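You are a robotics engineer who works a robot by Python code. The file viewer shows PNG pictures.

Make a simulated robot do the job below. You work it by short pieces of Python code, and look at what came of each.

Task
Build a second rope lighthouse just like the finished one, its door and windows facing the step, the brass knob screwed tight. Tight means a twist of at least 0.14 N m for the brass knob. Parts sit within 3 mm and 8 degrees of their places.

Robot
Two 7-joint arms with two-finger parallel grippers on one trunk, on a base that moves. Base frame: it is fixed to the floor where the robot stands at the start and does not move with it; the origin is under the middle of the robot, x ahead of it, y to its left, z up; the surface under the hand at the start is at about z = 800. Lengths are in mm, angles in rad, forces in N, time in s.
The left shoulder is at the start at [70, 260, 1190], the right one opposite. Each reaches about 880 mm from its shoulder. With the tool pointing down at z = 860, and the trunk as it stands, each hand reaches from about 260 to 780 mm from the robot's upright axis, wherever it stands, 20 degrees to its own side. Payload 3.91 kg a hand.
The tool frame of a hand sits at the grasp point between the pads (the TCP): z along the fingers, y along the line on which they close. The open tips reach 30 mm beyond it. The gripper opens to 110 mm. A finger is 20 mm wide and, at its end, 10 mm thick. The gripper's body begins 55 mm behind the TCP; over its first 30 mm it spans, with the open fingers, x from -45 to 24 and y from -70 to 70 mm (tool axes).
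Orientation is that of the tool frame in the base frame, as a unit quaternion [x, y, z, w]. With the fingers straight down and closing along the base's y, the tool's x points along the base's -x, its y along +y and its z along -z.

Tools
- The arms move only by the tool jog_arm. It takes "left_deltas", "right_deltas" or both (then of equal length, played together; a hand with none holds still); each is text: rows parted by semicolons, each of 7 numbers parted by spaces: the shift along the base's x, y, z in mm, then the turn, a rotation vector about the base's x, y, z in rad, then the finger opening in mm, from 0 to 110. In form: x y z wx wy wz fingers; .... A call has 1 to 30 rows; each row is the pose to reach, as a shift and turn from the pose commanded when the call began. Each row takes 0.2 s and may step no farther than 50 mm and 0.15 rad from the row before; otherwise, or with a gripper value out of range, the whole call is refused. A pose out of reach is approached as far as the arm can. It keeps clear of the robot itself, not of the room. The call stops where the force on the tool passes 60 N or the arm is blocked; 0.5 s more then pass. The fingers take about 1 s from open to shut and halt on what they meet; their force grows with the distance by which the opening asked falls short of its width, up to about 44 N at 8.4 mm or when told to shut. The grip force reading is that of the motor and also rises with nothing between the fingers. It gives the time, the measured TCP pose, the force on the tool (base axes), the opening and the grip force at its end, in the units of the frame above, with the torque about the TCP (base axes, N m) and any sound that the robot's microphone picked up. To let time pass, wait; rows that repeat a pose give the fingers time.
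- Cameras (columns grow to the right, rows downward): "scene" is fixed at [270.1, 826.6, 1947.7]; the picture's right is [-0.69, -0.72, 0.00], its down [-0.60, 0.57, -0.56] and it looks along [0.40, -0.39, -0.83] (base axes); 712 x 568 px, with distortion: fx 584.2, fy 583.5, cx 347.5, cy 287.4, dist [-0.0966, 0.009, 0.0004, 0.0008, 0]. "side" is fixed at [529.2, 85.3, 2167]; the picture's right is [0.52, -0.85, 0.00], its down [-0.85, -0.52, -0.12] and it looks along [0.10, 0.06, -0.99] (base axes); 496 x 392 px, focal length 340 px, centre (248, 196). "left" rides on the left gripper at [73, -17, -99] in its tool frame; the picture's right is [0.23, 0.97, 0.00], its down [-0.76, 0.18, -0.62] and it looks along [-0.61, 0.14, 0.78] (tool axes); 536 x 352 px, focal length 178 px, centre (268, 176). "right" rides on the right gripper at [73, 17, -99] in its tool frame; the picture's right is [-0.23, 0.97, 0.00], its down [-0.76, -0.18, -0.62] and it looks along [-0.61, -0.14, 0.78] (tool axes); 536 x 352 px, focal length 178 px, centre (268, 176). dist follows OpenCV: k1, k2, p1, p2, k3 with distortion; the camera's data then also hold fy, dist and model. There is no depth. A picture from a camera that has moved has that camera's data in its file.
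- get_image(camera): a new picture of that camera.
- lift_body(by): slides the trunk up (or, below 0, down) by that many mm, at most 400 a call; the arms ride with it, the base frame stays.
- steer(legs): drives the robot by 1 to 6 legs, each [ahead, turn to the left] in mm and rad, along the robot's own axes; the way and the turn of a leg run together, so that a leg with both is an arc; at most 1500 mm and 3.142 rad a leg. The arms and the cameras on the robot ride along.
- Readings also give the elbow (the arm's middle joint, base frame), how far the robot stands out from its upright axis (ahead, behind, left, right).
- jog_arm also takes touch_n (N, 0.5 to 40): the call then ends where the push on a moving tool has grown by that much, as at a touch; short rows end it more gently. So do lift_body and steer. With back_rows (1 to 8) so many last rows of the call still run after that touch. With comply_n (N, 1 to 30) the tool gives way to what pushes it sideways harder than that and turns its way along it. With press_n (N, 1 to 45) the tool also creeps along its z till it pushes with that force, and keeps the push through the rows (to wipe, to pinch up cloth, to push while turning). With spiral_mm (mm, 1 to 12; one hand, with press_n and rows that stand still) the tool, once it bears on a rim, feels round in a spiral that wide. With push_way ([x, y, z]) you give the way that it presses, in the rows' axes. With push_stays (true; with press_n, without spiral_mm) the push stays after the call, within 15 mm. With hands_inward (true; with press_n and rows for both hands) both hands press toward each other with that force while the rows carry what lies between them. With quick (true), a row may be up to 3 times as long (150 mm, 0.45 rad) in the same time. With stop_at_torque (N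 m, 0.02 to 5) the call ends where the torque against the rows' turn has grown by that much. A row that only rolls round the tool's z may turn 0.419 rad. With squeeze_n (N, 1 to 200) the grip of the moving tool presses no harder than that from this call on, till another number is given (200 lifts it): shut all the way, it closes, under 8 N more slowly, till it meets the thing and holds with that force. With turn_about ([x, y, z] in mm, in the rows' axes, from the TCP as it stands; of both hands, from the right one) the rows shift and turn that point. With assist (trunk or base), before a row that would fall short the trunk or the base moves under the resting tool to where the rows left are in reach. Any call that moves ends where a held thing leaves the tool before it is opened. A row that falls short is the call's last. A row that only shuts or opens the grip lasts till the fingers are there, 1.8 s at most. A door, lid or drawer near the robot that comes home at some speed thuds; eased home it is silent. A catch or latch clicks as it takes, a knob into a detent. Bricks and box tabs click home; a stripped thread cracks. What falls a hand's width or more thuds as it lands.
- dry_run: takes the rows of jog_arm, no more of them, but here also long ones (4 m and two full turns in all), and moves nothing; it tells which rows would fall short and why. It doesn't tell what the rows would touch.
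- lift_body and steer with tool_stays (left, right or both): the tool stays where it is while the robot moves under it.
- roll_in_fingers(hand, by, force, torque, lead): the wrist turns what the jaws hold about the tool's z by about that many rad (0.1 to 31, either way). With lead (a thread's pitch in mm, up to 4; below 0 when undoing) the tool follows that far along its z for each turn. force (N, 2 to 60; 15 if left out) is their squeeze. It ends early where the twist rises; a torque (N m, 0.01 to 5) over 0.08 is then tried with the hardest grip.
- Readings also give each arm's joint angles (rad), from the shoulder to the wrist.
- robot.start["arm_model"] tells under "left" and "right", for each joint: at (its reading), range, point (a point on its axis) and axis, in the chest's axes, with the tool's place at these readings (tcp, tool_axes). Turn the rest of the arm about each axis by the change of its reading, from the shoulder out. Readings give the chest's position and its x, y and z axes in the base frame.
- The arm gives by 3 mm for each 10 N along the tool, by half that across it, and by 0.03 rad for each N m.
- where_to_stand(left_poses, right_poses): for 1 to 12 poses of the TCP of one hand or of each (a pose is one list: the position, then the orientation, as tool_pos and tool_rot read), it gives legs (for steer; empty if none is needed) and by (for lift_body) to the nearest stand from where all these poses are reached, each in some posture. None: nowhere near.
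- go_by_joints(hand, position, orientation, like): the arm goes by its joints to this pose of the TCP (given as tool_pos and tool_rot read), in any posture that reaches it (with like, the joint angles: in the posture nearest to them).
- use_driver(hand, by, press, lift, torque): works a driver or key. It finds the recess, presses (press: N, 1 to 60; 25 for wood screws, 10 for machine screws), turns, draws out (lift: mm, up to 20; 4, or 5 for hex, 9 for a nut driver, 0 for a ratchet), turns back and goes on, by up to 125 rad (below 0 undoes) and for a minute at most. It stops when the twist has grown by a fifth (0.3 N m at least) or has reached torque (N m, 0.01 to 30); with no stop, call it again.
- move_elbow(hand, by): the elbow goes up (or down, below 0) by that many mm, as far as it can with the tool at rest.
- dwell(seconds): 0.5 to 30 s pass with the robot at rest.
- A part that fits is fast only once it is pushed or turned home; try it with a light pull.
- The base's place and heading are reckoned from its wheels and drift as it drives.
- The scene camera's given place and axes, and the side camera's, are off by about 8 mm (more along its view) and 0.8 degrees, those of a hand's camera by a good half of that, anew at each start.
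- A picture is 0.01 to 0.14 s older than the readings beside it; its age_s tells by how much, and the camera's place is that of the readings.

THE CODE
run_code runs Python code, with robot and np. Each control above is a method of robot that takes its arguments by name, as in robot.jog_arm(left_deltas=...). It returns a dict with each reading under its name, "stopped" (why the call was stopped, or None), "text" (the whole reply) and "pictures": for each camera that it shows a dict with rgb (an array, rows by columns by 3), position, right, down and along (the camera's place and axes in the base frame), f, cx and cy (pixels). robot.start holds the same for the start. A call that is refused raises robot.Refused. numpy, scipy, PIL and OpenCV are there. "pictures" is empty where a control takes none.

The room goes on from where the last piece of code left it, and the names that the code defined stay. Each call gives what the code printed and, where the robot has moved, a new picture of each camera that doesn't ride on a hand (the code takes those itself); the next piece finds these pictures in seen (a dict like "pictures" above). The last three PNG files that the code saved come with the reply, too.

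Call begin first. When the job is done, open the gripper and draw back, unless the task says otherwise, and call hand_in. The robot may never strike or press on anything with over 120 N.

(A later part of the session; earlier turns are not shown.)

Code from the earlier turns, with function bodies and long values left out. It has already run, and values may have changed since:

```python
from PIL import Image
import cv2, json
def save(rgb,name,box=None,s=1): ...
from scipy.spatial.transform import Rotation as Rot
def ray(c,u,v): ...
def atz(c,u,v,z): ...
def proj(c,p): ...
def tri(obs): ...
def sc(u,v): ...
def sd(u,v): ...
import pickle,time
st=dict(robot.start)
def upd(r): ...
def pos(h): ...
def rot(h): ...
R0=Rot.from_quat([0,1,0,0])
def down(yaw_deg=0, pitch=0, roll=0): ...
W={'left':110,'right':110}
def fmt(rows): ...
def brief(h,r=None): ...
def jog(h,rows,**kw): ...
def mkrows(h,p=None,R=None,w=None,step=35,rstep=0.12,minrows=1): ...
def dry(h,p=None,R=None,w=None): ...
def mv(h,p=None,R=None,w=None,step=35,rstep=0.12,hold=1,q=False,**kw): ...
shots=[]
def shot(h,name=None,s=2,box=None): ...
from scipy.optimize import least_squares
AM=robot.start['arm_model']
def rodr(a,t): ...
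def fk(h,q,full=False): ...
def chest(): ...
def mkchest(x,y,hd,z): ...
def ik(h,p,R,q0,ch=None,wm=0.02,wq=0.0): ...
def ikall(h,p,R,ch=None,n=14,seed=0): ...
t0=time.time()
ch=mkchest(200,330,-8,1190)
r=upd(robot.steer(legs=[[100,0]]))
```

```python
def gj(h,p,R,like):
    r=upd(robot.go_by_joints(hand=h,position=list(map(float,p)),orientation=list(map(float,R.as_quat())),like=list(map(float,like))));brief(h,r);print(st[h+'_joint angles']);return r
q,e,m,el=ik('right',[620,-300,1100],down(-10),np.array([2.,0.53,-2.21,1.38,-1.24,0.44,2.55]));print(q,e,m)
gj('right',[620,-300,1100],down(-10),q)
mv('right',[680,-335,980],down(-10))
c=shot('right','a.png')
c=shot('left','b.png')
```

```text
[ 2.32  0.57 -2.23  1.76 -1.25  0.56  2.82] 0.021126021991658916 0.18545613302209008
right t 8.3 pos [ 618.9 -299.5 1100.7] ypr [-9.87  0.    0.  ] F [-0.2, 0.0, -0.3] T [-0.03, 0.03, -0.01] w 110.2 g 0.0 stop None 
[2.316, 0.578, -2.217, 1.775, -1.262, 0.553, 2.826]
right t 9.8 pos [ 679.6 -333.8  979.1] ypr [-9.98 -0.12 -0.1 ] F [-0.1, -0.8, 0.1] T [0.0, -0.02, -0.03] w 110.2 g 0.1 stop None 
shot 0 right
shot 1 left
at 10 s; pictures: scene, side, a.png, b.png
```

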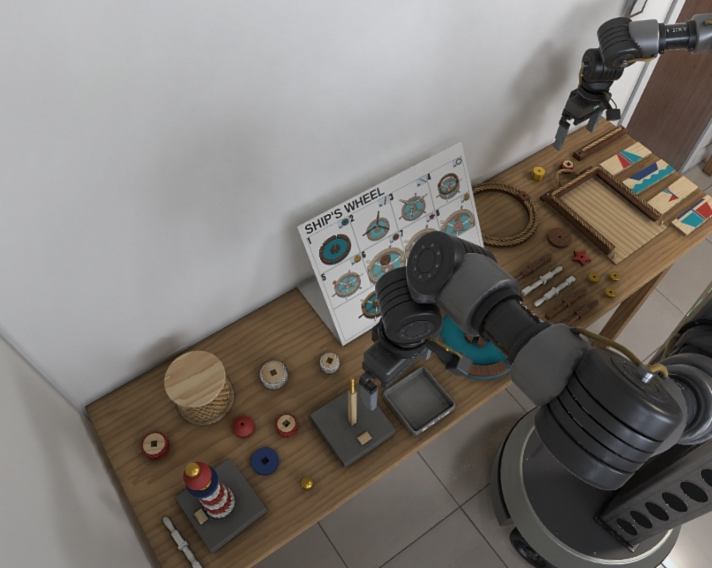

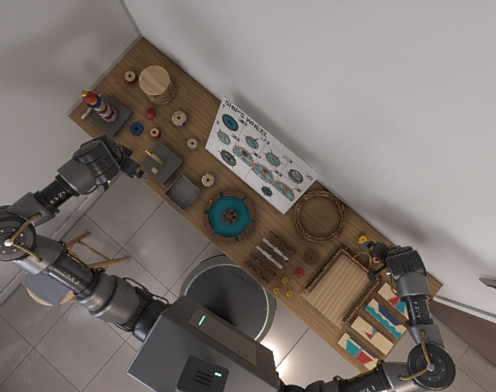

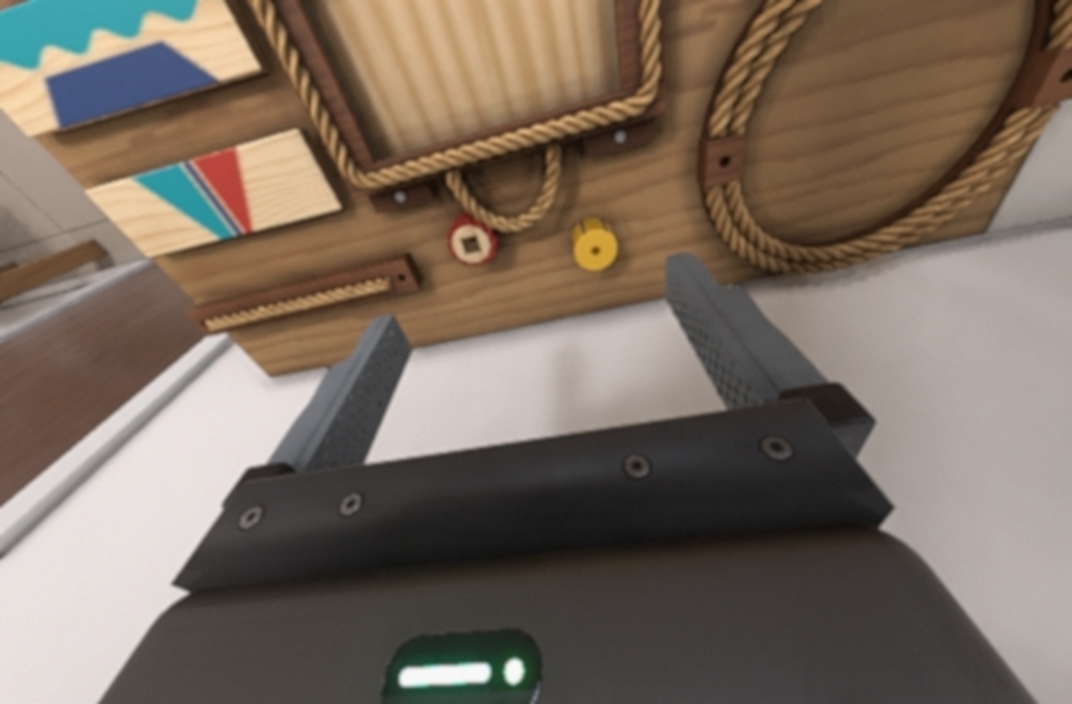

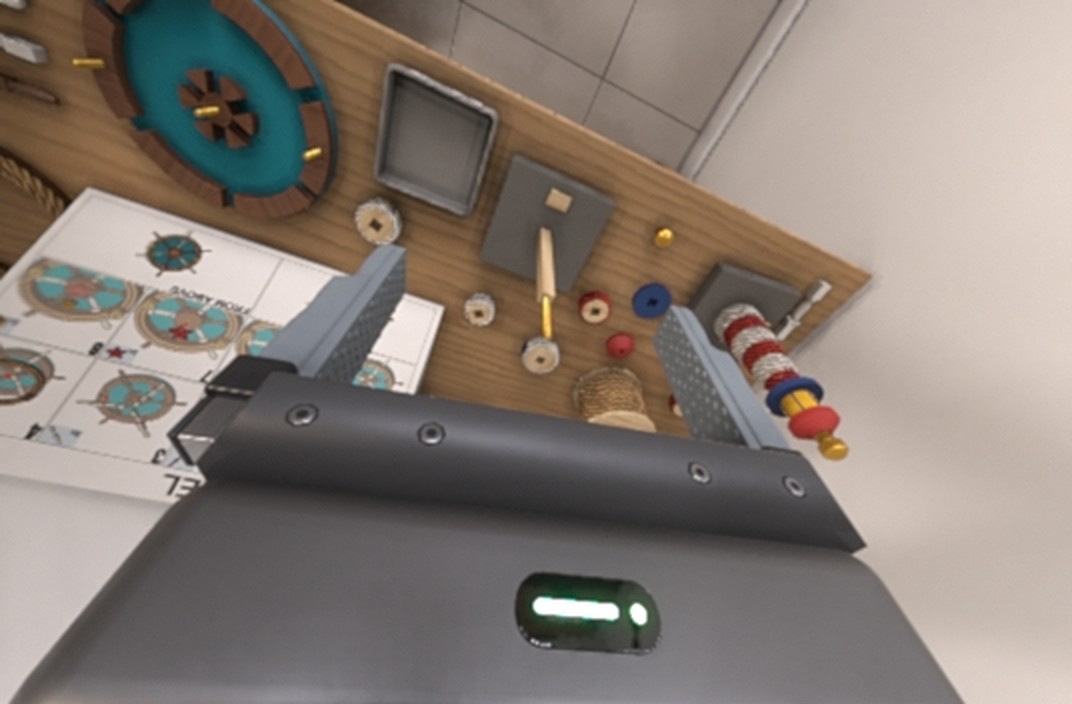

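```python
c=shots[0]
for p in [(272,376),(550,318),(985,232)]: print(atz(c,p[0]/2,p[1]/2,800))
print(atz(c,595/2,249/2,835),atz(c,471/2,244/2,830))
mv('right',[715,-335,910],down(-10)); c=shot('right','a.png',4,(150,20,400,230))
mv('right',[680,-335,900],down(-10,20)); c=shot('right','b.png',4,(150,20,400,230))
mv('right',[690,-345,920],down(-50)); c=shot('right','c.png',4,(150,20,400,230))
print(st['right_joint angles'])
```

```text
[ 735.26 -663.19  800.  ]
[ 783.39 -364.55  800.  ]
[843.69 -17.8  800.  ]
[ 719.91 -305.84  835.  ] [ 683.34 -387.01  830.  ]
right t 11.1 pos [ 715.8 -336.8  910.9] ypr [-10.21   0.11  -0.01] F [0.1, -0.5, 0.6] T [0.04, 0.0, 0.01] w 110.2 g 0.0 stop None 
shot 2 right
right t 12.2 pos [ 682.3 -333.7  898.1] ypr [ -9.9 -20.   -0. ] F [-0.7, -0.6, -0.4] T [0.0, 0.03, 0.01] w 110.2 g 0.1 stop None 
shot 3 right
right t 13.9 pos [ 688.5 -342.5  915.2] ypr [-38.08  -5.42   1.87] F [-0.7, 0.5, -0.2] T [0.01, -0.02, -0.01] w 110.2 g 0.1 stop None 
SHORT time: 13.9
left_tool_pos: [500.2, 518.1, 1141.3]
left_tool_rot: [0.0, 1.0, 0.0, 0.0]
left_force: [-0.6, 0.4, -0.6]
left_wrist_torque: [0.01, 0.02, 0.0]
left_width: 110.0
left_grasp_force: 0.1
left_joint angles: [-0.206, 2.33, 0.159, 1.874, -1.197, 0.663, 2.15]
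left_elbow: [251.6, 533.2, 1438.2]
right_tool_pos: [688.5, -342.5, 915.2]
right_tool_rot: [0.325, 0.944, 0.0, 0.05]
right_force: [-0.7, 0.5, -0.2]
right_wrist_torque: [0.01, -0.02, -0.01]
right_width: 110.2
right_grasp_force: 0.1
right_joint angles: [1.609, 0.693, -1.669, 1.471, -1.456, -0.054, 3.009]
right_elbow: [477.8, -474.8, 1192.8]
shot 4 right
[1.609, 0.693, -1.669, 1.471, -1.456, -0.054, 3.009]
at 14 s; pictures: scene, side, a.png, b.png, c.png
```

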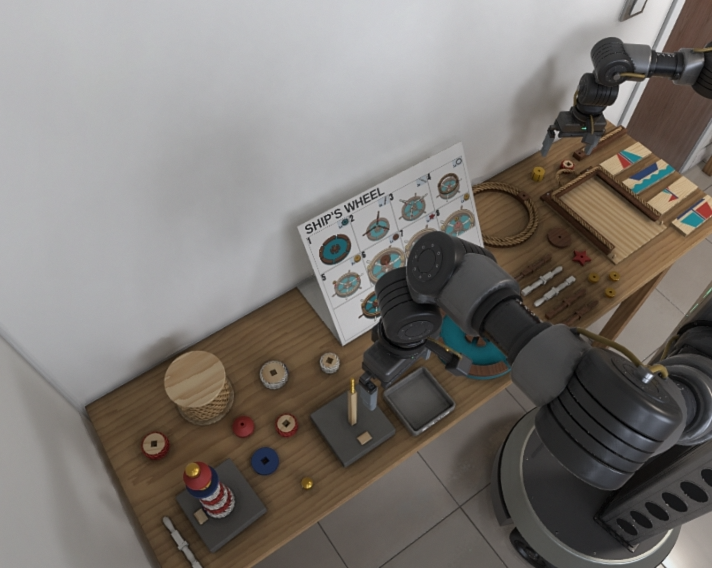

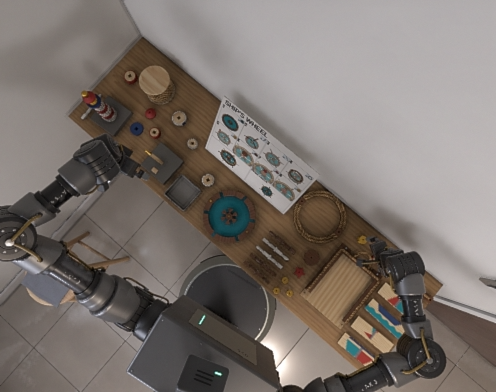

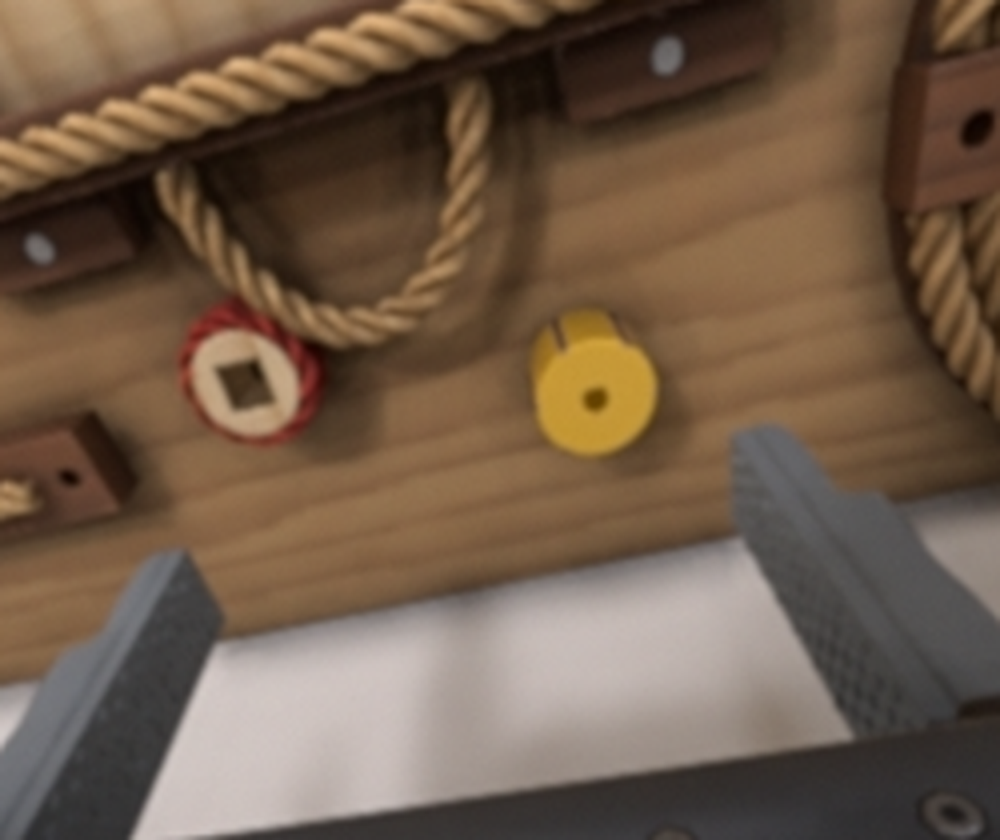

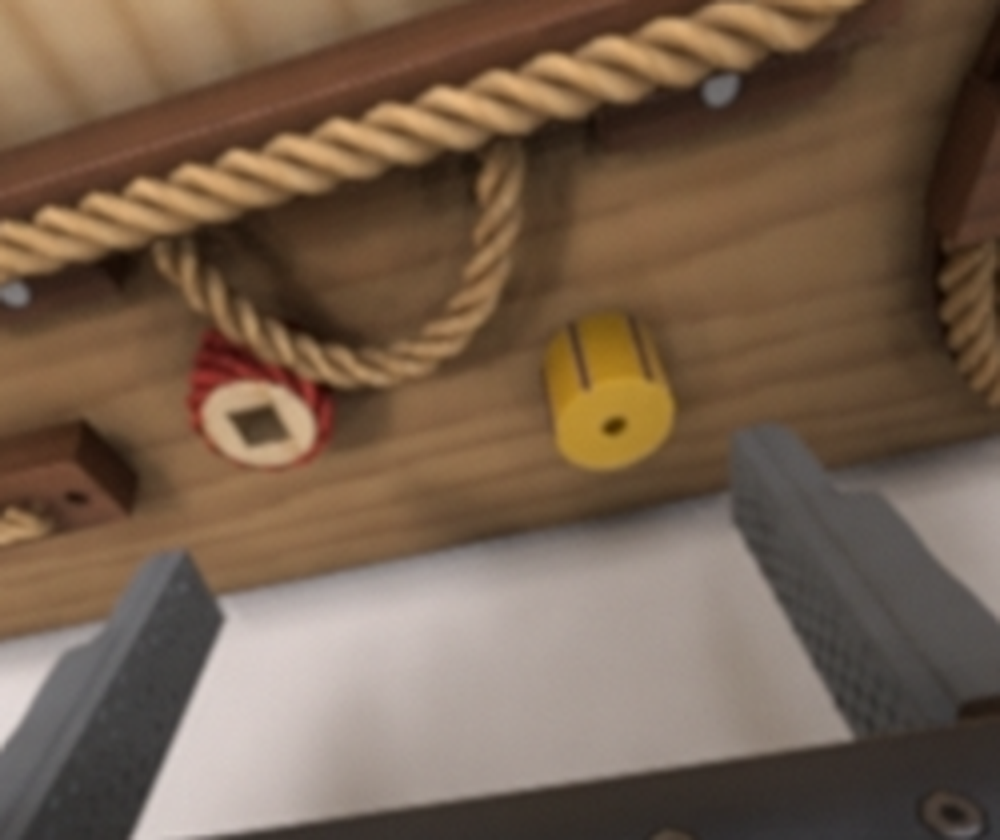

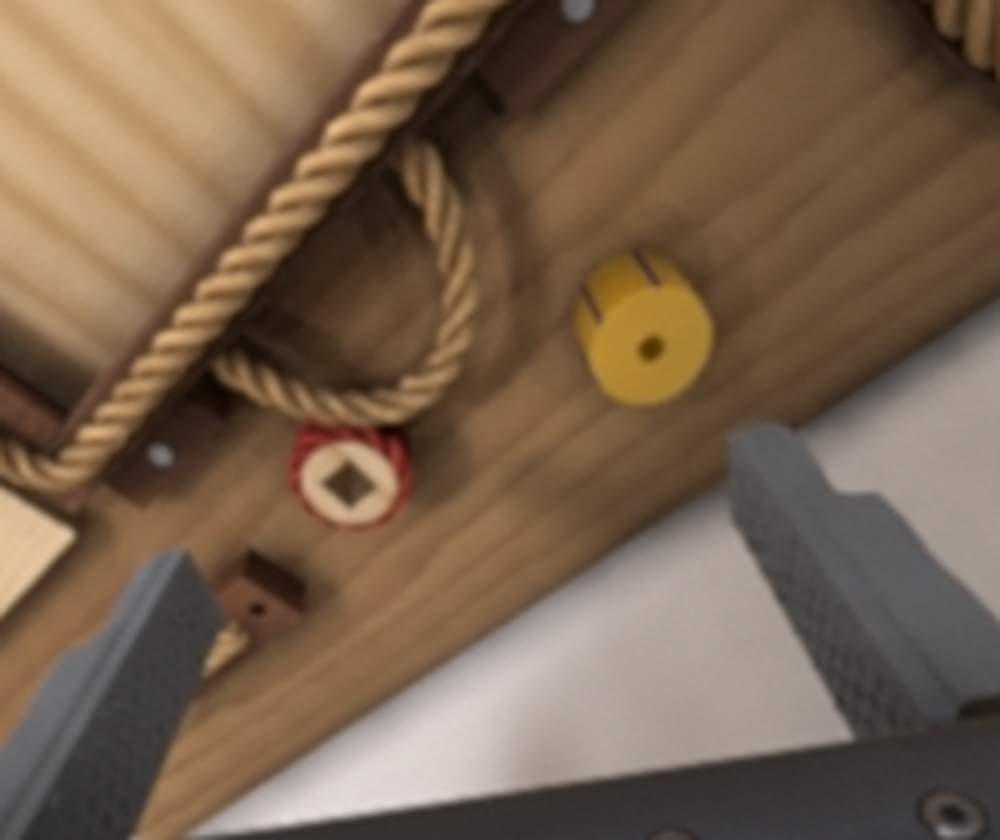

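```python
mv('right',[660,-320,1000],down(-10))
def cr(u,v,box=(150,20),s=4): return (box[0]+(u+.5)/s-.5,box[1]+(v+.5)/s-.5)
def T(ids,pp,box=(150,20),s=4): return tri([(shots[i],*cr(*p,box,s)) for i,p in zip(ids,pp)])
print('lantern',tri([(shots[0],595/2-.25,249/2-.25)]+[(shots[i],*cr(*p)) for i,p in zip([2,3,4],[(596,399),(614,425),(651,348)])]))
print('red',tri([(shots[0],471/2-.25,244/2-.25)]+[(shots[i],*cr(*p)) for i,p in zip([2,3,4],[(245,383),(259,424),(348,484)])]))
def ortho(c,ctr,z,half=50,ppm=6):
    # top view: up = +x, left = +y
    n=int(2*half*ppm); j,i=np.meshgrid(np.arange(n),np.arange(n))
    X=ctr[0]+half-(i+.5)/ppm; Y=ctr[1]+half-(j+.5)/ppm
    uv=proj(c,np.stack([X.ravel(),Y.ravel(),np.full(n*n,z)],1)).reshape(n,n,2).astype('float32')
    return cv2.remap(np.asarray(c['rgb']),uv[...,0],uv[...,1],cv2.INTER_CUBIC)
def grid(im,half,ppm,step=10):
    im=im.copy(); n=im.shape[0]
    for k in range(-int(half//step),int(half//step)+1):
        for l in range(-int(half//step),int(half//step)+1):
            cv2.drawMarker(im,(int(n/2+k*step*ppm),int(n/2+l*step*ppm)),(0,255,0) if k or l else (0,255,255),cv2.MARKER_CROSS,5,1)
    return im
save(np.vstack([np.hstack([grid(ortho(shots[i],ct,z,30,7),30,7) for i in (2,3,4)]) for ct,z in [((720,-306),834),((683,-387),830)]]),'a.png')
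```

```text
right t 15.6 pos [ 660.8 -321.2  999.3] ypr [-9.98 -0.03 -0.34] F [0.1, -0.2, -0.2] T [0.0, 0.02, 0.02] w 110.2 g 0.1 stop None 
lantern (array([ 722.02, -305.11,  828.36]), array([1.03, 0.62, 0.98, 2.42]))
red (array([ 683.23, -387.66,  825.61]), array([1.21, 0.35, 1.03, 2.56]))
at 16 s; pictures: scene, side, a.png
```

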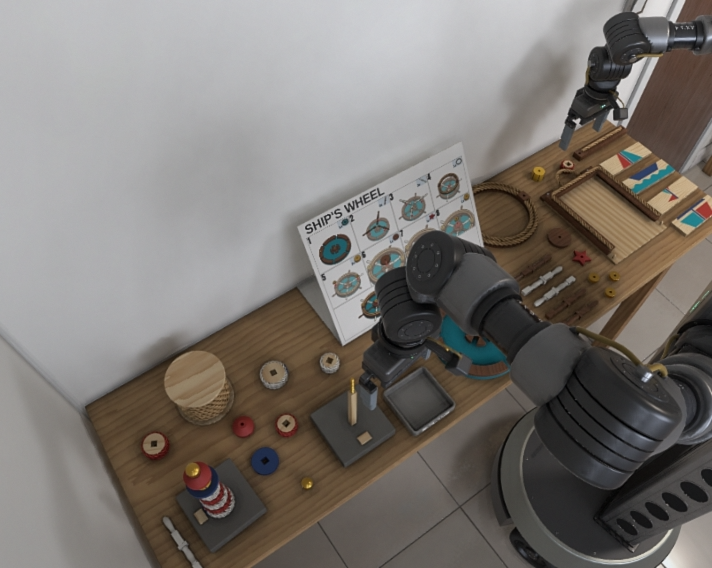

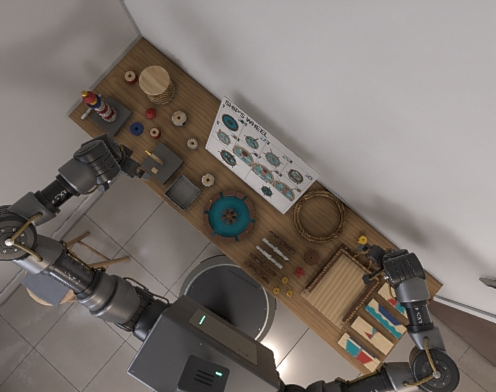

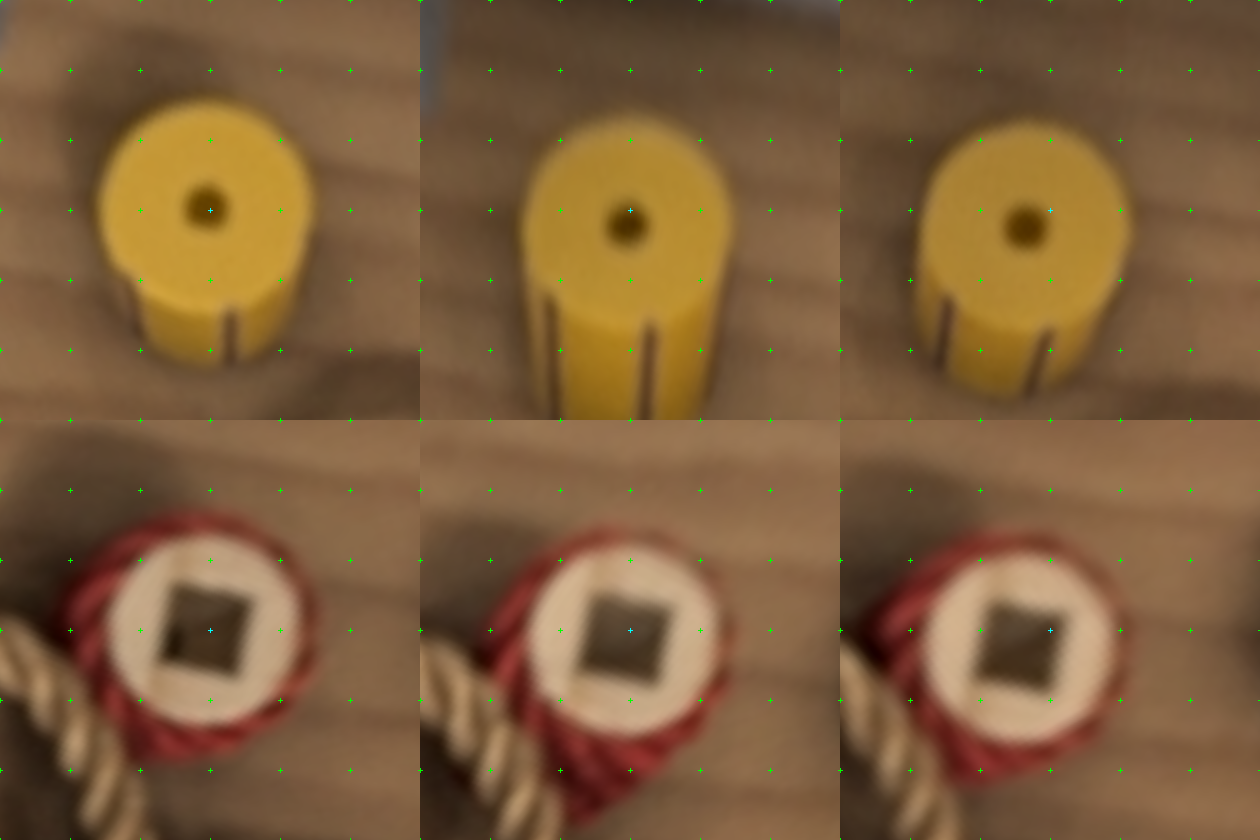

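```python
def tool2w(c,pts): return c['tR'].apply(np.array(pts,float))+c['tp']
def overlay(c,pts,box,s,col=(0,255,0),im=None,line=False):
    if im is None: im=np.array(Image.fromarray(np.asarray(c['rgb'])).crop(box).resize((int((box[2]-box[0])*s),int((box[3]-box[1])*s)),Image.BICUBIC))
    uv=np.atleast_2d(proj(c,pts)); uv=(uv-np.array(box[:2])+.5)*s-.5
    if line: cv2.polylines(im,[np.round(uv*16).astype('int32')],False,col,1,cv2.LINE_AA,4)
    else:
        for u,v in uv: cv2.drawMarker(im,(int(round(u)),int(round(v))),col,cv2.MARKER_CROSS,9,1)
    return im
tips=[[x,y,30] for y in(-55,55,-65,65) for x in (-10,10)]
for i,n in [(2,'a.png'),(1,'b.png')]:
    c=shots[i]; print(proj(c,tool2w(c,tips)))
    print(c['tR'].inv().apply(c['position']-c['tp']),c['tR'].inv().apply([c['right'],c['down'],c['along']]).round(4).tolist())
    save(overlay(c,tool2w(c,tips),(150,100,400,230),6),n)
```

```text
[[211.88 171.52]
 [201.91 153.07]
 [336.14 147.23]
 [336.29 124.42]
 [201.76 173.5 ]
 [191.07 155.38]
 [348.77 144.76]
 [350.08 121.48]]
[ 73.47  16.96 -98.86] [[-0.2277, 0.9737, -0.0001], [-0.761, -0.178, -0.624], [-0.6077, -0.1421, 0.7815]]
[[201.74 148.53]
 [201.75 125.9 ]
 [325.61 172.65]
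 [335.68 154.33]
 [189.16 146.08]
 [188.02 122.99]
 [335.71 174.62]
 [346.49 156.62]]
[ 74.1 -18.4 -98.5] [[0.2271, 0.9739, 0.001], [-0.7611, 0.1781, -0.6236], [-0.6075, 0.1409, 0.7817]]
at 16 s; pictures: a.png, b.png
```

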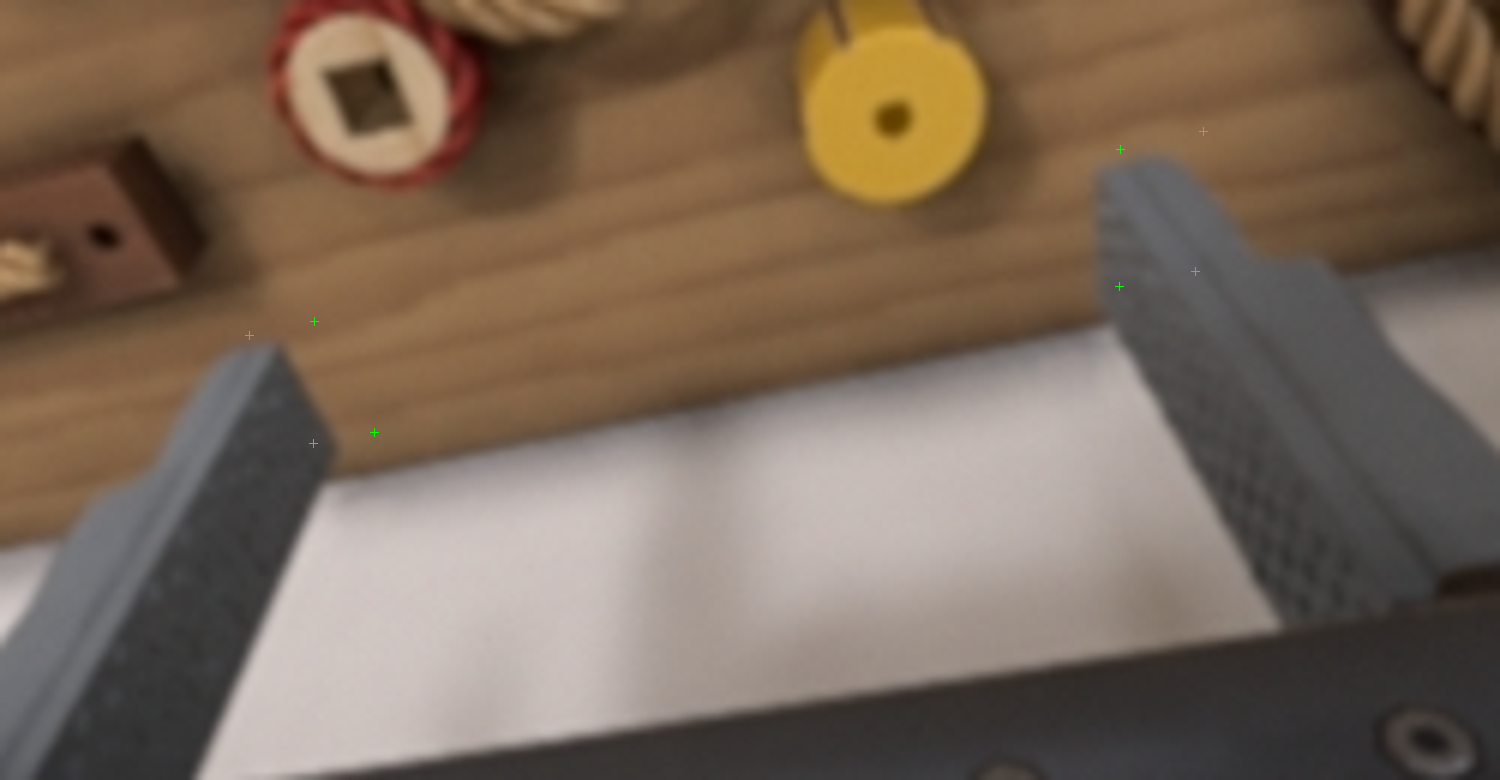

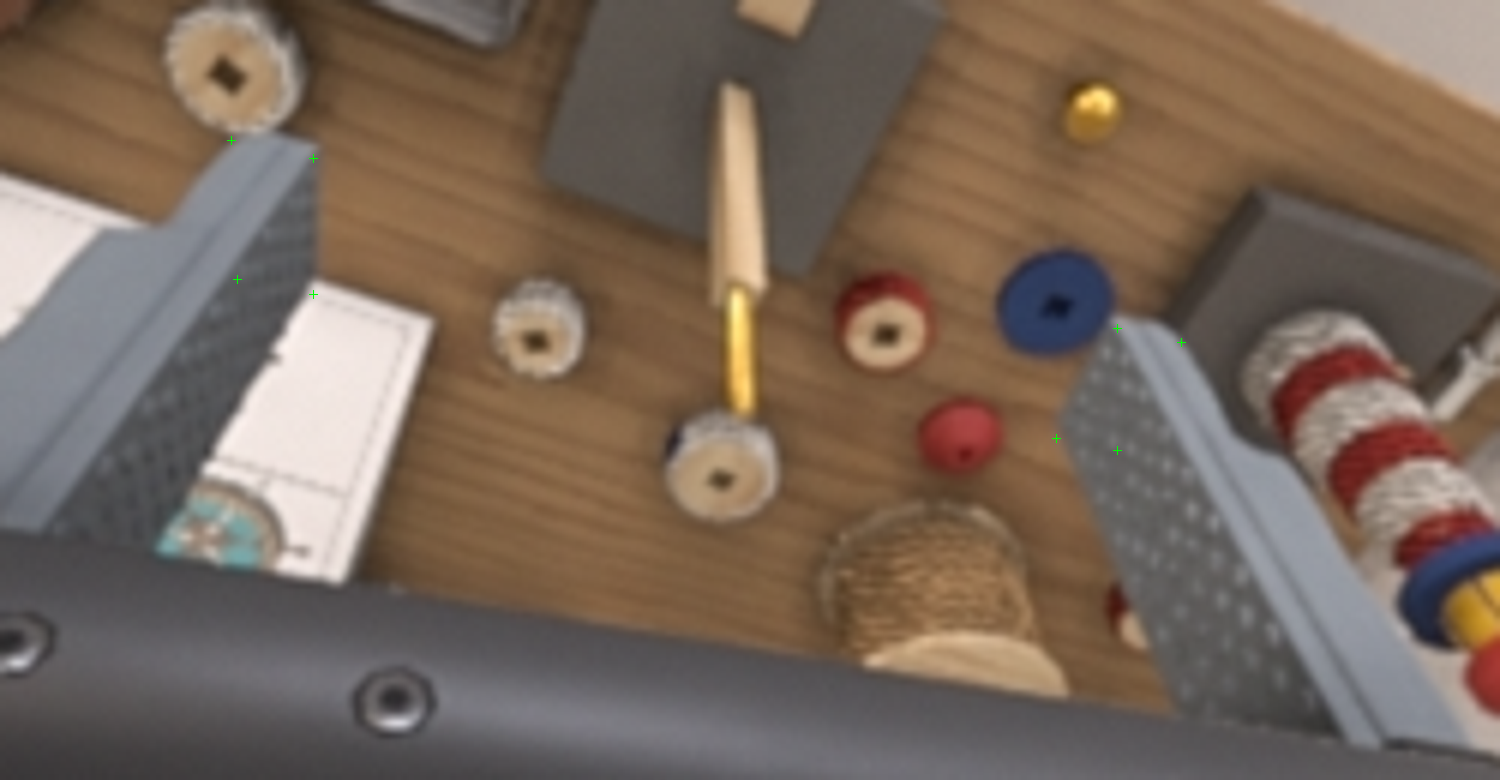

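```python
ids=[0,2,3,4]
for p,R in [([690,-340,930],down(25)),([680,-335,920],down(60)),([675,-340,930],down(100)),([675,-345,905],down(60,20)),([660,-345,900],down(10,30)),([700,-345,900],down(0,-12))]:
    q,e,m,el=ik('right',p,R,np.array(st['right_joint angles']),wq=0.005)
    print(q,e,m)
    if e>2: continue
    mv('right',p,R); ids.append(shot('right')['id'])
mv('right',[690,-340,950],down(0))
for i in ids:
    c=shots[i]; print(c['tR'].inv().apply(c['position']-c['tp']),c['tR'].inv().apply([c['right'],c['down'],c['along']]).round(4).tolist())
save(np.vstack([np.hstack([shots[i]['rgb'] for i in ids[k:k+2]]) for k in (4,6,8) if k+1<len(ids)]),'a.png')
```

```text
[ 1.87  0.59 -2.16  1.44 -1.18  0.3   1.98] 0.014031828992613522 0.2820945147530649
right t 17.1 pos [ 688.2 -341.3  930.1] ypr [25.07  0.22  0.05] F [0.1, 0.1, -0.2] T [-0.01, -0.02, -0.01] w 110.2 g 0.1 stop None 
shot 5 right
[ 1.85  0.6  -2.16  1.49 -1.16  0.26  1.4 ] 0.012954121050018143 0.30345524253605394
right t 18.9 pos [ 681.4 -334.   918.6] ypr [60.   -0.16  0.04] F [-0.8, -0.1, 1.1] T [-0.01, -0.01, 0.0] w 110.2 g 0.0 stop None 
shot 6 right
[ 1.89  0.61 -2.17  1.52 -1.16  0.28  0.71] 0.013190259083805668 0.30109500703240855
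right t 20.6 pos [ 674.4 -340.9  931.4] ypr [100.07  -0.34   0.13] F [-0.4, 0.2, -0.4] T [-0.04, 0.03, 0.01] w 110.2 g 0.1 stop None 
shot 7 right
[ 1.65  0.9  -1.84  1.61 -1.03  0.15  1.26] 0.007518288311870104 0.4381871468301366
right t 22.5 pos [ 675.4 -344.   906. ] ypr [ 59.79 -19.81   0.03] F [0.1, -0.7, -0.4] T [-0.02, -0.03, 0.01] w 110.2 g 0.1 stop None 
shot 8 right
[ 1.52  1.   -1.7   1.96 -1.02 -0.44  2.24] 0.019840952895485847 0.44903026847930816
right t 24.8 pos [ 659.6 -344.8  898.7] ypr [  9.91 -30.12  -0.17] F [0.4, -0.8, -0.2] T [-0.03, 0.01, 0.0] w 110.2 g 0.0 stop None 
shot 9 right
[ 1.77  0.39 -2.31  1.06 -1.25  0.61  2.19] 0.03149079078790131 0.21737443481933627
right t 27.0 pos [ 700.3 -345.5  899.7] ypr [ 0.25 11.93  0.14] F [0.1, -0.4, -0.3] T [-0.01, 0.01, 0.04] w 110.2 g 0.0 stop None 
shot 10 right
right t 28.2 pos [ 690.1 -339.4  951.5] ypr [-0.23  0.23  0.23] F [0.0, 0.7, -0.1] T [-0.01, -0.04, -0.02] w 110.2 g 0.0 stop None 
[ 72.83  16.2  -99.99] [[-0.2278, 0.9736, -0.0018], [-0.7617, -0.1795, -0.6226], [-0.6065, -0.1405, 0.7826]]
[ 73.47  16.96 -98.86] [[-0.2277, 0.9737, -0.0001], [-0.761, -0.178, -0.624], [-0.6077, -0.1421, 0.7815]]
[  72.25   15.81 -101.01] [[-0.2291, 0.9734, -0.0002], [-0.761, -0.1792, -0.6235], [-0.6071, -0.1427, 0.7817]]
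[ 73.67  16.72 -97.81] [[-0.2258, 0.9743, 0.0012], [-0.7623, -0.1758, -0.6228], [-0.6066, -0.1415, 0.7823]]
[ 72.98  16.71 -99.  ] [[-0.2271, 0.9739, -0.0004], [-0.7617, -0.1778, -0.623], [-0.6069, -0.1411, 0.7822]]
[  73.21   17.35 -100.99] [[-0.2265, 0.974, -0.0008], [-0.7622, -0.1778, -0.6225], [-0.6065, -0.1403, 0.7827]]
[  72.01   17.49 -100.19] [[-0.2254, 0.9743, -0.0001], [-0.7631, -0.1766, -0.6216], [-0.6056, -0.1401, 0.7833]]
[ 73.56  16.81 -99.09] [[-0.2283, 0.9736, -0.001], [-0.7601, -0.1788, -0.6246], [-0.6083, -0.142, 0.7809]]
[  73.06   17.27 -100.02] [[-0.2254, 0.9743, -0.0022], [-0.7624, -0.1778, -0.6222], [-0.6066, -0.1386, 0.7828]]
[ 72.21  16.86 -99.68] [[-0.229, 0.9735, -0.0004], [-0.7629, -0.1798, -0.6209], [-0.6044, -0.1419, 0.7839]]
at 28 s; pictures: scene, side, a.png
```

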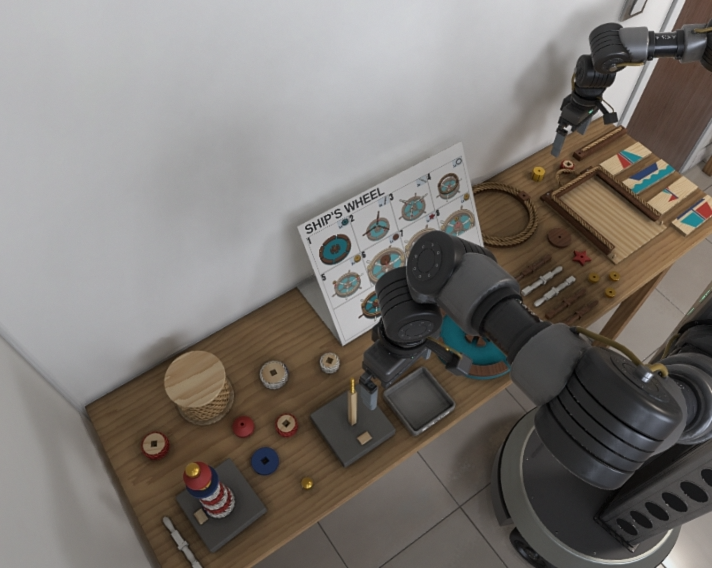

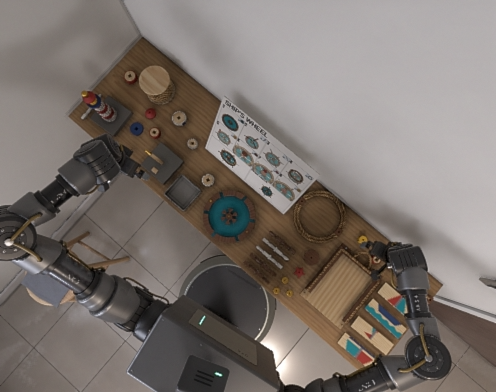

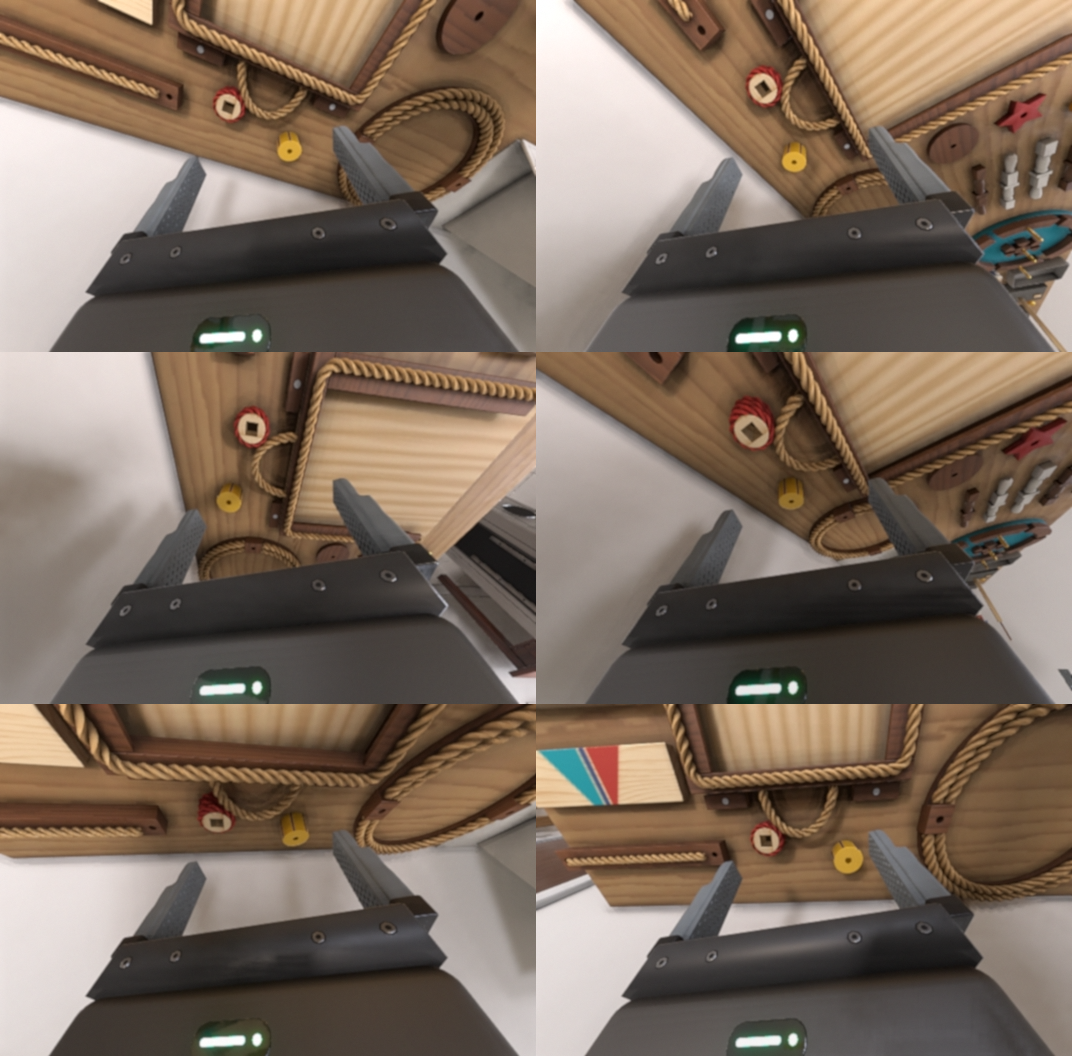

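```python
def nomext(h):
    s=1 if h=='right' else -1
    al=np.array([-0.6065,-0.1412*s,0.7825]);al/=np.linalg.norm(al)
    ri=np.array([-0.2268*s,0.974,0]);ri-=al*(ri@al);ri/=np.linalg.norm(ri)
    return np.array([73,17*s,-99.3]),np.stack([ri,np.cross(al,ri),al],1)
CAL={'left':np.zeros(6),'right':np.zeros(6)}
def toolpose(c,src='cam'):
    t,Rc=nomext(c['h'])
    Rw=Rot.from_matrix(np.stack([c['right'],c['down'],c['along']],1)).as_matrix()@Rc.T
    pw=c['position']-Rw@t
    if src=='cam': return pw,Rw
    if src=='tool': return c['tp'],c['tR'].as_matrix()
    Rm=Rot.from_matrix([Rw,c['tR'].as_matrix()]).mean().as_matrix()
    return (pw+c['tp'])/2,Rm
def cc(c,d=None,src='cam',e=None):
    if isinstance(c,(int,np.integer)): c=shots[c]
    d=CAL[c['h']] if d is None else d
    t,Rc=nomext(c['h']); pw,Rw=toolpose(c,src)
    if e is not None: pw=pw+e[:3]; Rw=Rot.from_rotvec(e[3:]).as_matrix()@Rw
    M=Rw@Rot.from_rotvec(d[3:]).as_matrix()@Rc
    o=dict(c); o.update(position=pw+Rw@(t+d[:3]),right=M[:,0],down=M[:,1],along=M[:,2],tp=pw,tR=Rot.from_matrix(Rw)); return o
def blob(c,p,rad,sign=-1,ch=None,it=3):
    # centroid of a dark(-1)/bright(+1) spot on the level plane through p
    p=np.array(p,float); half=rad*2.2; ppm=6
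    for k in range(it):
        g=ortho(c,p,p[2],half,ppm).astype(float); g=g.mean(2) if ch is None else g[...,ch]
        n=g.shape[0]; j,i=np.meshgrid(np.arange(n),np.arange(n)); X=half-(i+.5)/ppm;Y=half-(j+.5)/ppm; r=np.hypot(X,Y)
        g=g*sign; msk=r<(rad*2 if k==0 else rad*1.45)
        hi=np.percentile(g[msk],97 if k==0 else 85); lo=np.median(g[(r>rad*1.3)&(r<rad*1.6)])
        w=np.clip((g-lo)/(hi-lo+1e-6)*2.5-.75,0,1)*msk
        p[:2]+=np.array([(w*X).sum(),(w*Y).sum()])/(w.sum()+1e-9)
    return proj(c,p),p
def ba(obs,L0,h,src='cam',extra=None,free=False):
    names=list(L0); sid=sorted({o[0] for o in obs})
    def f(x):
        d=x[:6]*[1,1,1,.01,.01,.01]; L=x[6:6+3*len(names)].reshape(-1,3); E=x[6+3*len(names):].reshape(-1,6)
        C={i:cc(i,d,src,E[k]*[1,1,1,.002,.002,.002] if free else None) for k,i in enumerate(sid)}
        r=[(proj(C[i],L[names.index(n)])-uv)/.3 for i,n,uv in obs]
        r.append(x[:3]/4); r.append(x[3:6]/.8)
        if free: r.append(E.ravel()/.5)
        if extra: r.append(extra(d))
        return np.concatenate(r)
    x0=np.r_[np.zeros(6),np.concatenate([L0[n] for n in names]),np.zeros(6*len(sid) if free else 0)]
    s=least_squares(f,x0,loss='soft_l1',f_scale=2)
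    r=s.fun[:2*len(obs)].reshape(-1,2)*.3
    sd_=np.sqrt(np.diag(np.linalg.inv(s.jac.T@s.jac)))[:6]
    print(src,'d',s.x[:6],'sd',sd_,'rms px',np.sqrt((r**2).mean()),'med',np.median(np.abs(r)))
    return s.x[:6]*[1,1,1,.01,.01,.01],{n:s.x[6+3*k:9+3*k] for k,n in enumerate(names)},r
L0={'lan':np.array([722,-305,828.4]),'red':np.array([683.2,-387.7,825.6])}
L0['pinA']=T([2,3,4],[(667,56),(720,90),(577,8)])[0]
L0['pinB']=T([2,3,4],[(39,247),(15,294),(160,455)])[0]
L0['bar']=tri([(shots[i],*cr(*p)) for i,p in zip([2,3,4],[(70,477),(75,497),(257,608)])]+[(shots[0],402/2,277/2)])[0]
L0['ring']=tri([(shots[2],*cr(977,127)),(shots[0],724/2,161/2),(shots[9],382,808-704)])[0]
print(L0)
spec={'lan':(3.4,-1,1),'red':(7,-1,None),'pinA':(2.8,1,2),'pinB':(2.8,1,2),'bar':(2.8,-1,0),'ring':(3.4,-1,0)}
obs=[];tiles=[]
for i in ids:
    c=cc(i);row=[]
    for n,p in L0.items():
        uv=proj(c,p); ok=6<uv[0]<530 and 6<uv[1]<205
        if ok: uv,pp=blob(c,p,*spec[n]); obs.append((i,n,uv))
        else: pp=p
        t=ortho(c,pp,pp[2],12,4); cv2.drawMarker(t,(48,48),(0,255,0) if ok else (255,0,0),0,7,1); row.append(t)
    tiles.append(np.vstack(row))
save(np.hstack(tiles),'a.png',None,1.5)
for src in('cam','tool','mean'): d,L,r=ba(obs,L0,'right',src)
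```

```text
{'lan': array([ 722. , -305. ,  828.4]), 'red': array([ 683.2, -387.7,  825.6]), 'pinA': array([ 661.9 , -268.57,  815.49]), 'pinB': array([ 636.52, -417.6 ,  816.43]), 'bar': array([ 687.37, -454.34,  818.57]), 'ring': array([ 703.04, -207.98,  814.75])}
cam d [ 1.51  2.39  3.63 -0.73 -0.93  0.07] sd [0.66 0.52 0.84 0.24 0.28 0.3 ] rms px 1.3054677804344128 med 0.4101048395963858
tool d [ 1.54  1.74  1.08 -1.06 -0.76 -0.29] sd [0.55 0.47 0.78 0.21 0.21 0.29] rms px 1.262418882604735 med 0.3146285553547159
mean d [ 1.64  2.17  2.43 -0.87 -0.92 -0.1 ] sd [0.59 0.48 0.78 0.22 0.24 0.27] rms px 1.2489721370732418 med 0.30088936888341067
at 28 s; pictures: a.png
```

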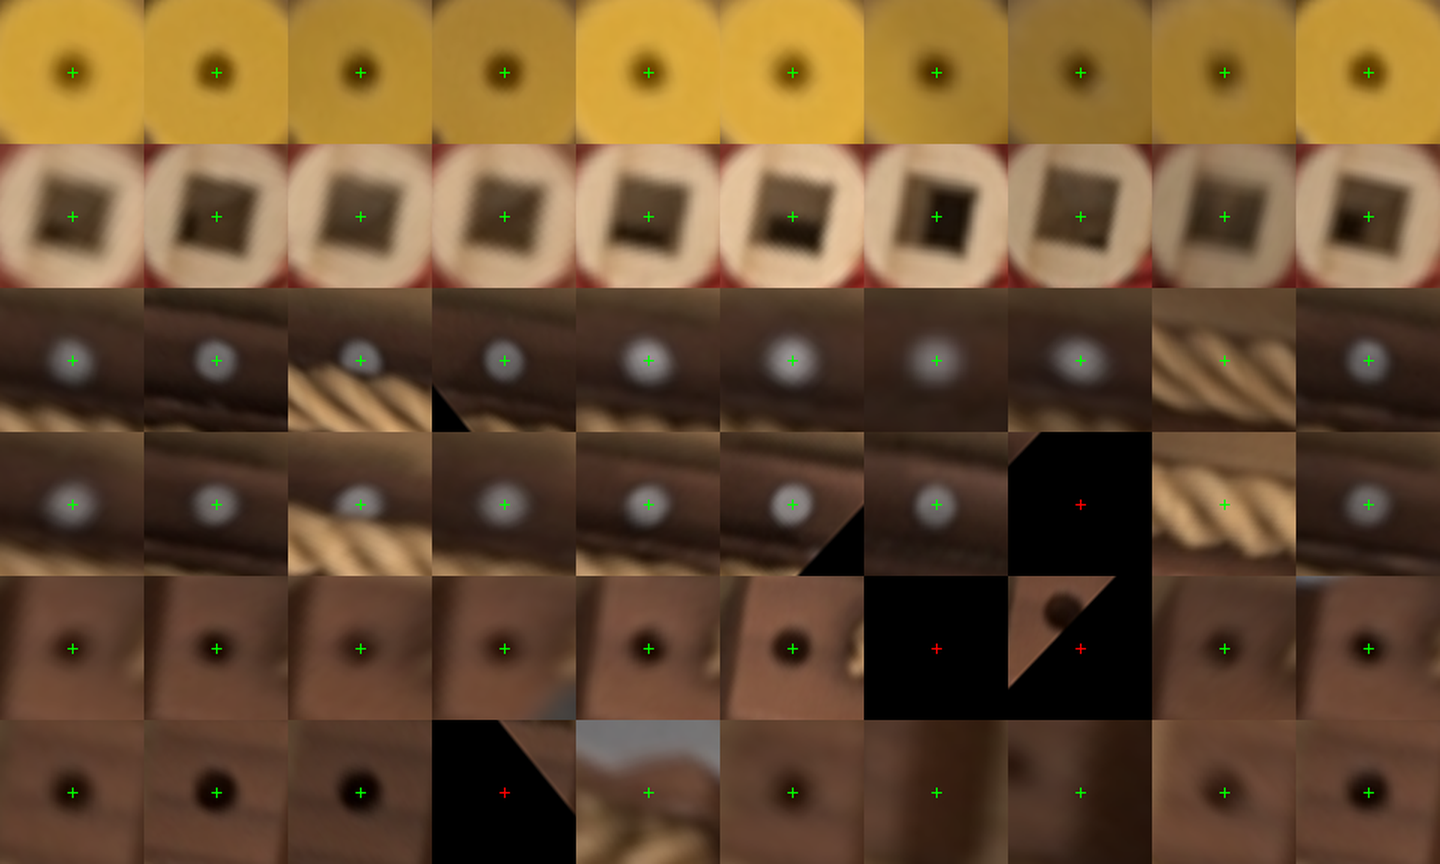

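```python
bad={(9,'pinA'),(9,'pinB'),(3,'pinA'),(3,'pinB'),(5,'ring'),(7,'ring'),(8,'ring')}
obsR=[o for o in obs if (o[0],o[1]) not in bad]
def tipres(h,uvs,sig=.6):
    def f(d):
        t,Rc=nomext(h); M=Rot.from_rotvec(d[3:]).as_matrix()@Rc
        c=dict(position=t+d[:3],right=M[:,0],down=M[:,1],along=M[:,2],f=177.6,cx=268,cy=176)
        return ((proj(c,[[10,-55,30],[-10,-55,30],[10,55,30],[-10,55,30]])-uvs)/sig).ravel()
    return f
tR=np.array([cr(*p,(150,100),6) for p in [(280,342),(338,452),(1097,172),(1098,300)]])
tL=np.array([cr(*p,(150,100),6) for p in [(318,143),(318,275),(1117,315),(1060,420)]])
for src in('cam','tool','mean'): d,L,r=ba(obsR,L0,'right',src); print(tipres('right',tR,1)(d))
d,L,r=ba(obsR,L0,'right','mean',free=True); print(tipres('right',tR,1)(d),L)
d,L,r=ba(obsR,L0,'right','mean',extra=tipres('right',tR),free=True); print(tipres('right',tR,1)(d),L)
CAL['right']=d; LR=L
_cc=cc
def cc(c,d=None,src='mean',e=None): return _cc(c,d,src,e)
save(np.vstack([np.hstack([grid(ortho(cc(i),L[n],L[n][2],45,5),45,5) for i in (2,6,7)]) for n in('lan','red')]),'a.png')
```

```text
cam d [ 0.6   2.28  3.08 -0.9  -0.36  0.03] sd [0.61 0.54 0.86 0.24 0.26 0.31] rms px 0.5547463102843626 med 0.37231113154771833
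[ 0.5  -0.83  1.33 -0.71 -0.12 -1.76 -0.13 -0.29]
tool d [ 0.98  1.78  1.45 -1.18 -0.56  0.05] sd [0.53 0.52 0.79 0.23 0.21 0.28] rms px 0.4018371423449965 med 0.28229996724431317
[ 1.33 -1.73  2.03 -1.71 -0.61 -2.66 -0.59 -1.37]
mean d [ 0.98  2.11  2.33 -1.01 -0.56  0.02] sd [0.57 0.52 0.79 0.23 0.24 0.28] rms px 0.39872635147952146 med 0.31011512644236916
[ 0.89 -1.23  1.65 -1.17 -0.43 -2.1  -0.43 -0.74]
mean d [ 2.08  2.83  1.19 -0.78 -0.78  0.15] sd [0.98 0.89 1.58 0.35 0.34 0.49] rms px 0.09113072563309967 med 0.05806282640411098
[ 1.57 -1.17  2.21 -1.35 -1.33 -1.7  -1.24 -0.63] {'lan': array([ 724.11, -301.02,  826.08]), 'red': array([ 684.43, -383.81,  823.6 ]), 'pinA': array([ 663.71, -263.61,  810.73]), 'pinB': array([ 638.1 , -417.09,  809.76]), 'bar': array([ 687.93, -449.82,  817.74]), 'ring': array([ 702.72, -204.82,  817.73])}
mean d [ 1.4   2.75  4.17 -0.67 -0.78 -0.07] sd [0.6  0.66 0.6  0.29 0.3  0.38] rms px 0.09832319155858532 med 0.06469292274699967
[ 0.13 -0.15  1.02 -0.09 -0.08 -0.81 -0.14  0.61] {'lan': array([ 723.51, -301.33,  825.45]), 'red': array([ 684.5 , -383.18,  823.08]), 'pinA': array([ 663.79, -264.53,  810.26]), 'pinB': array([ 638.81, -416.22,  809.37]), 'bar': array([ 688.11, -448.38,  817.36]), 'ring': array([ 702.2 , -206.41,  817.11])}
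at 28 s; pictures: a.png
```

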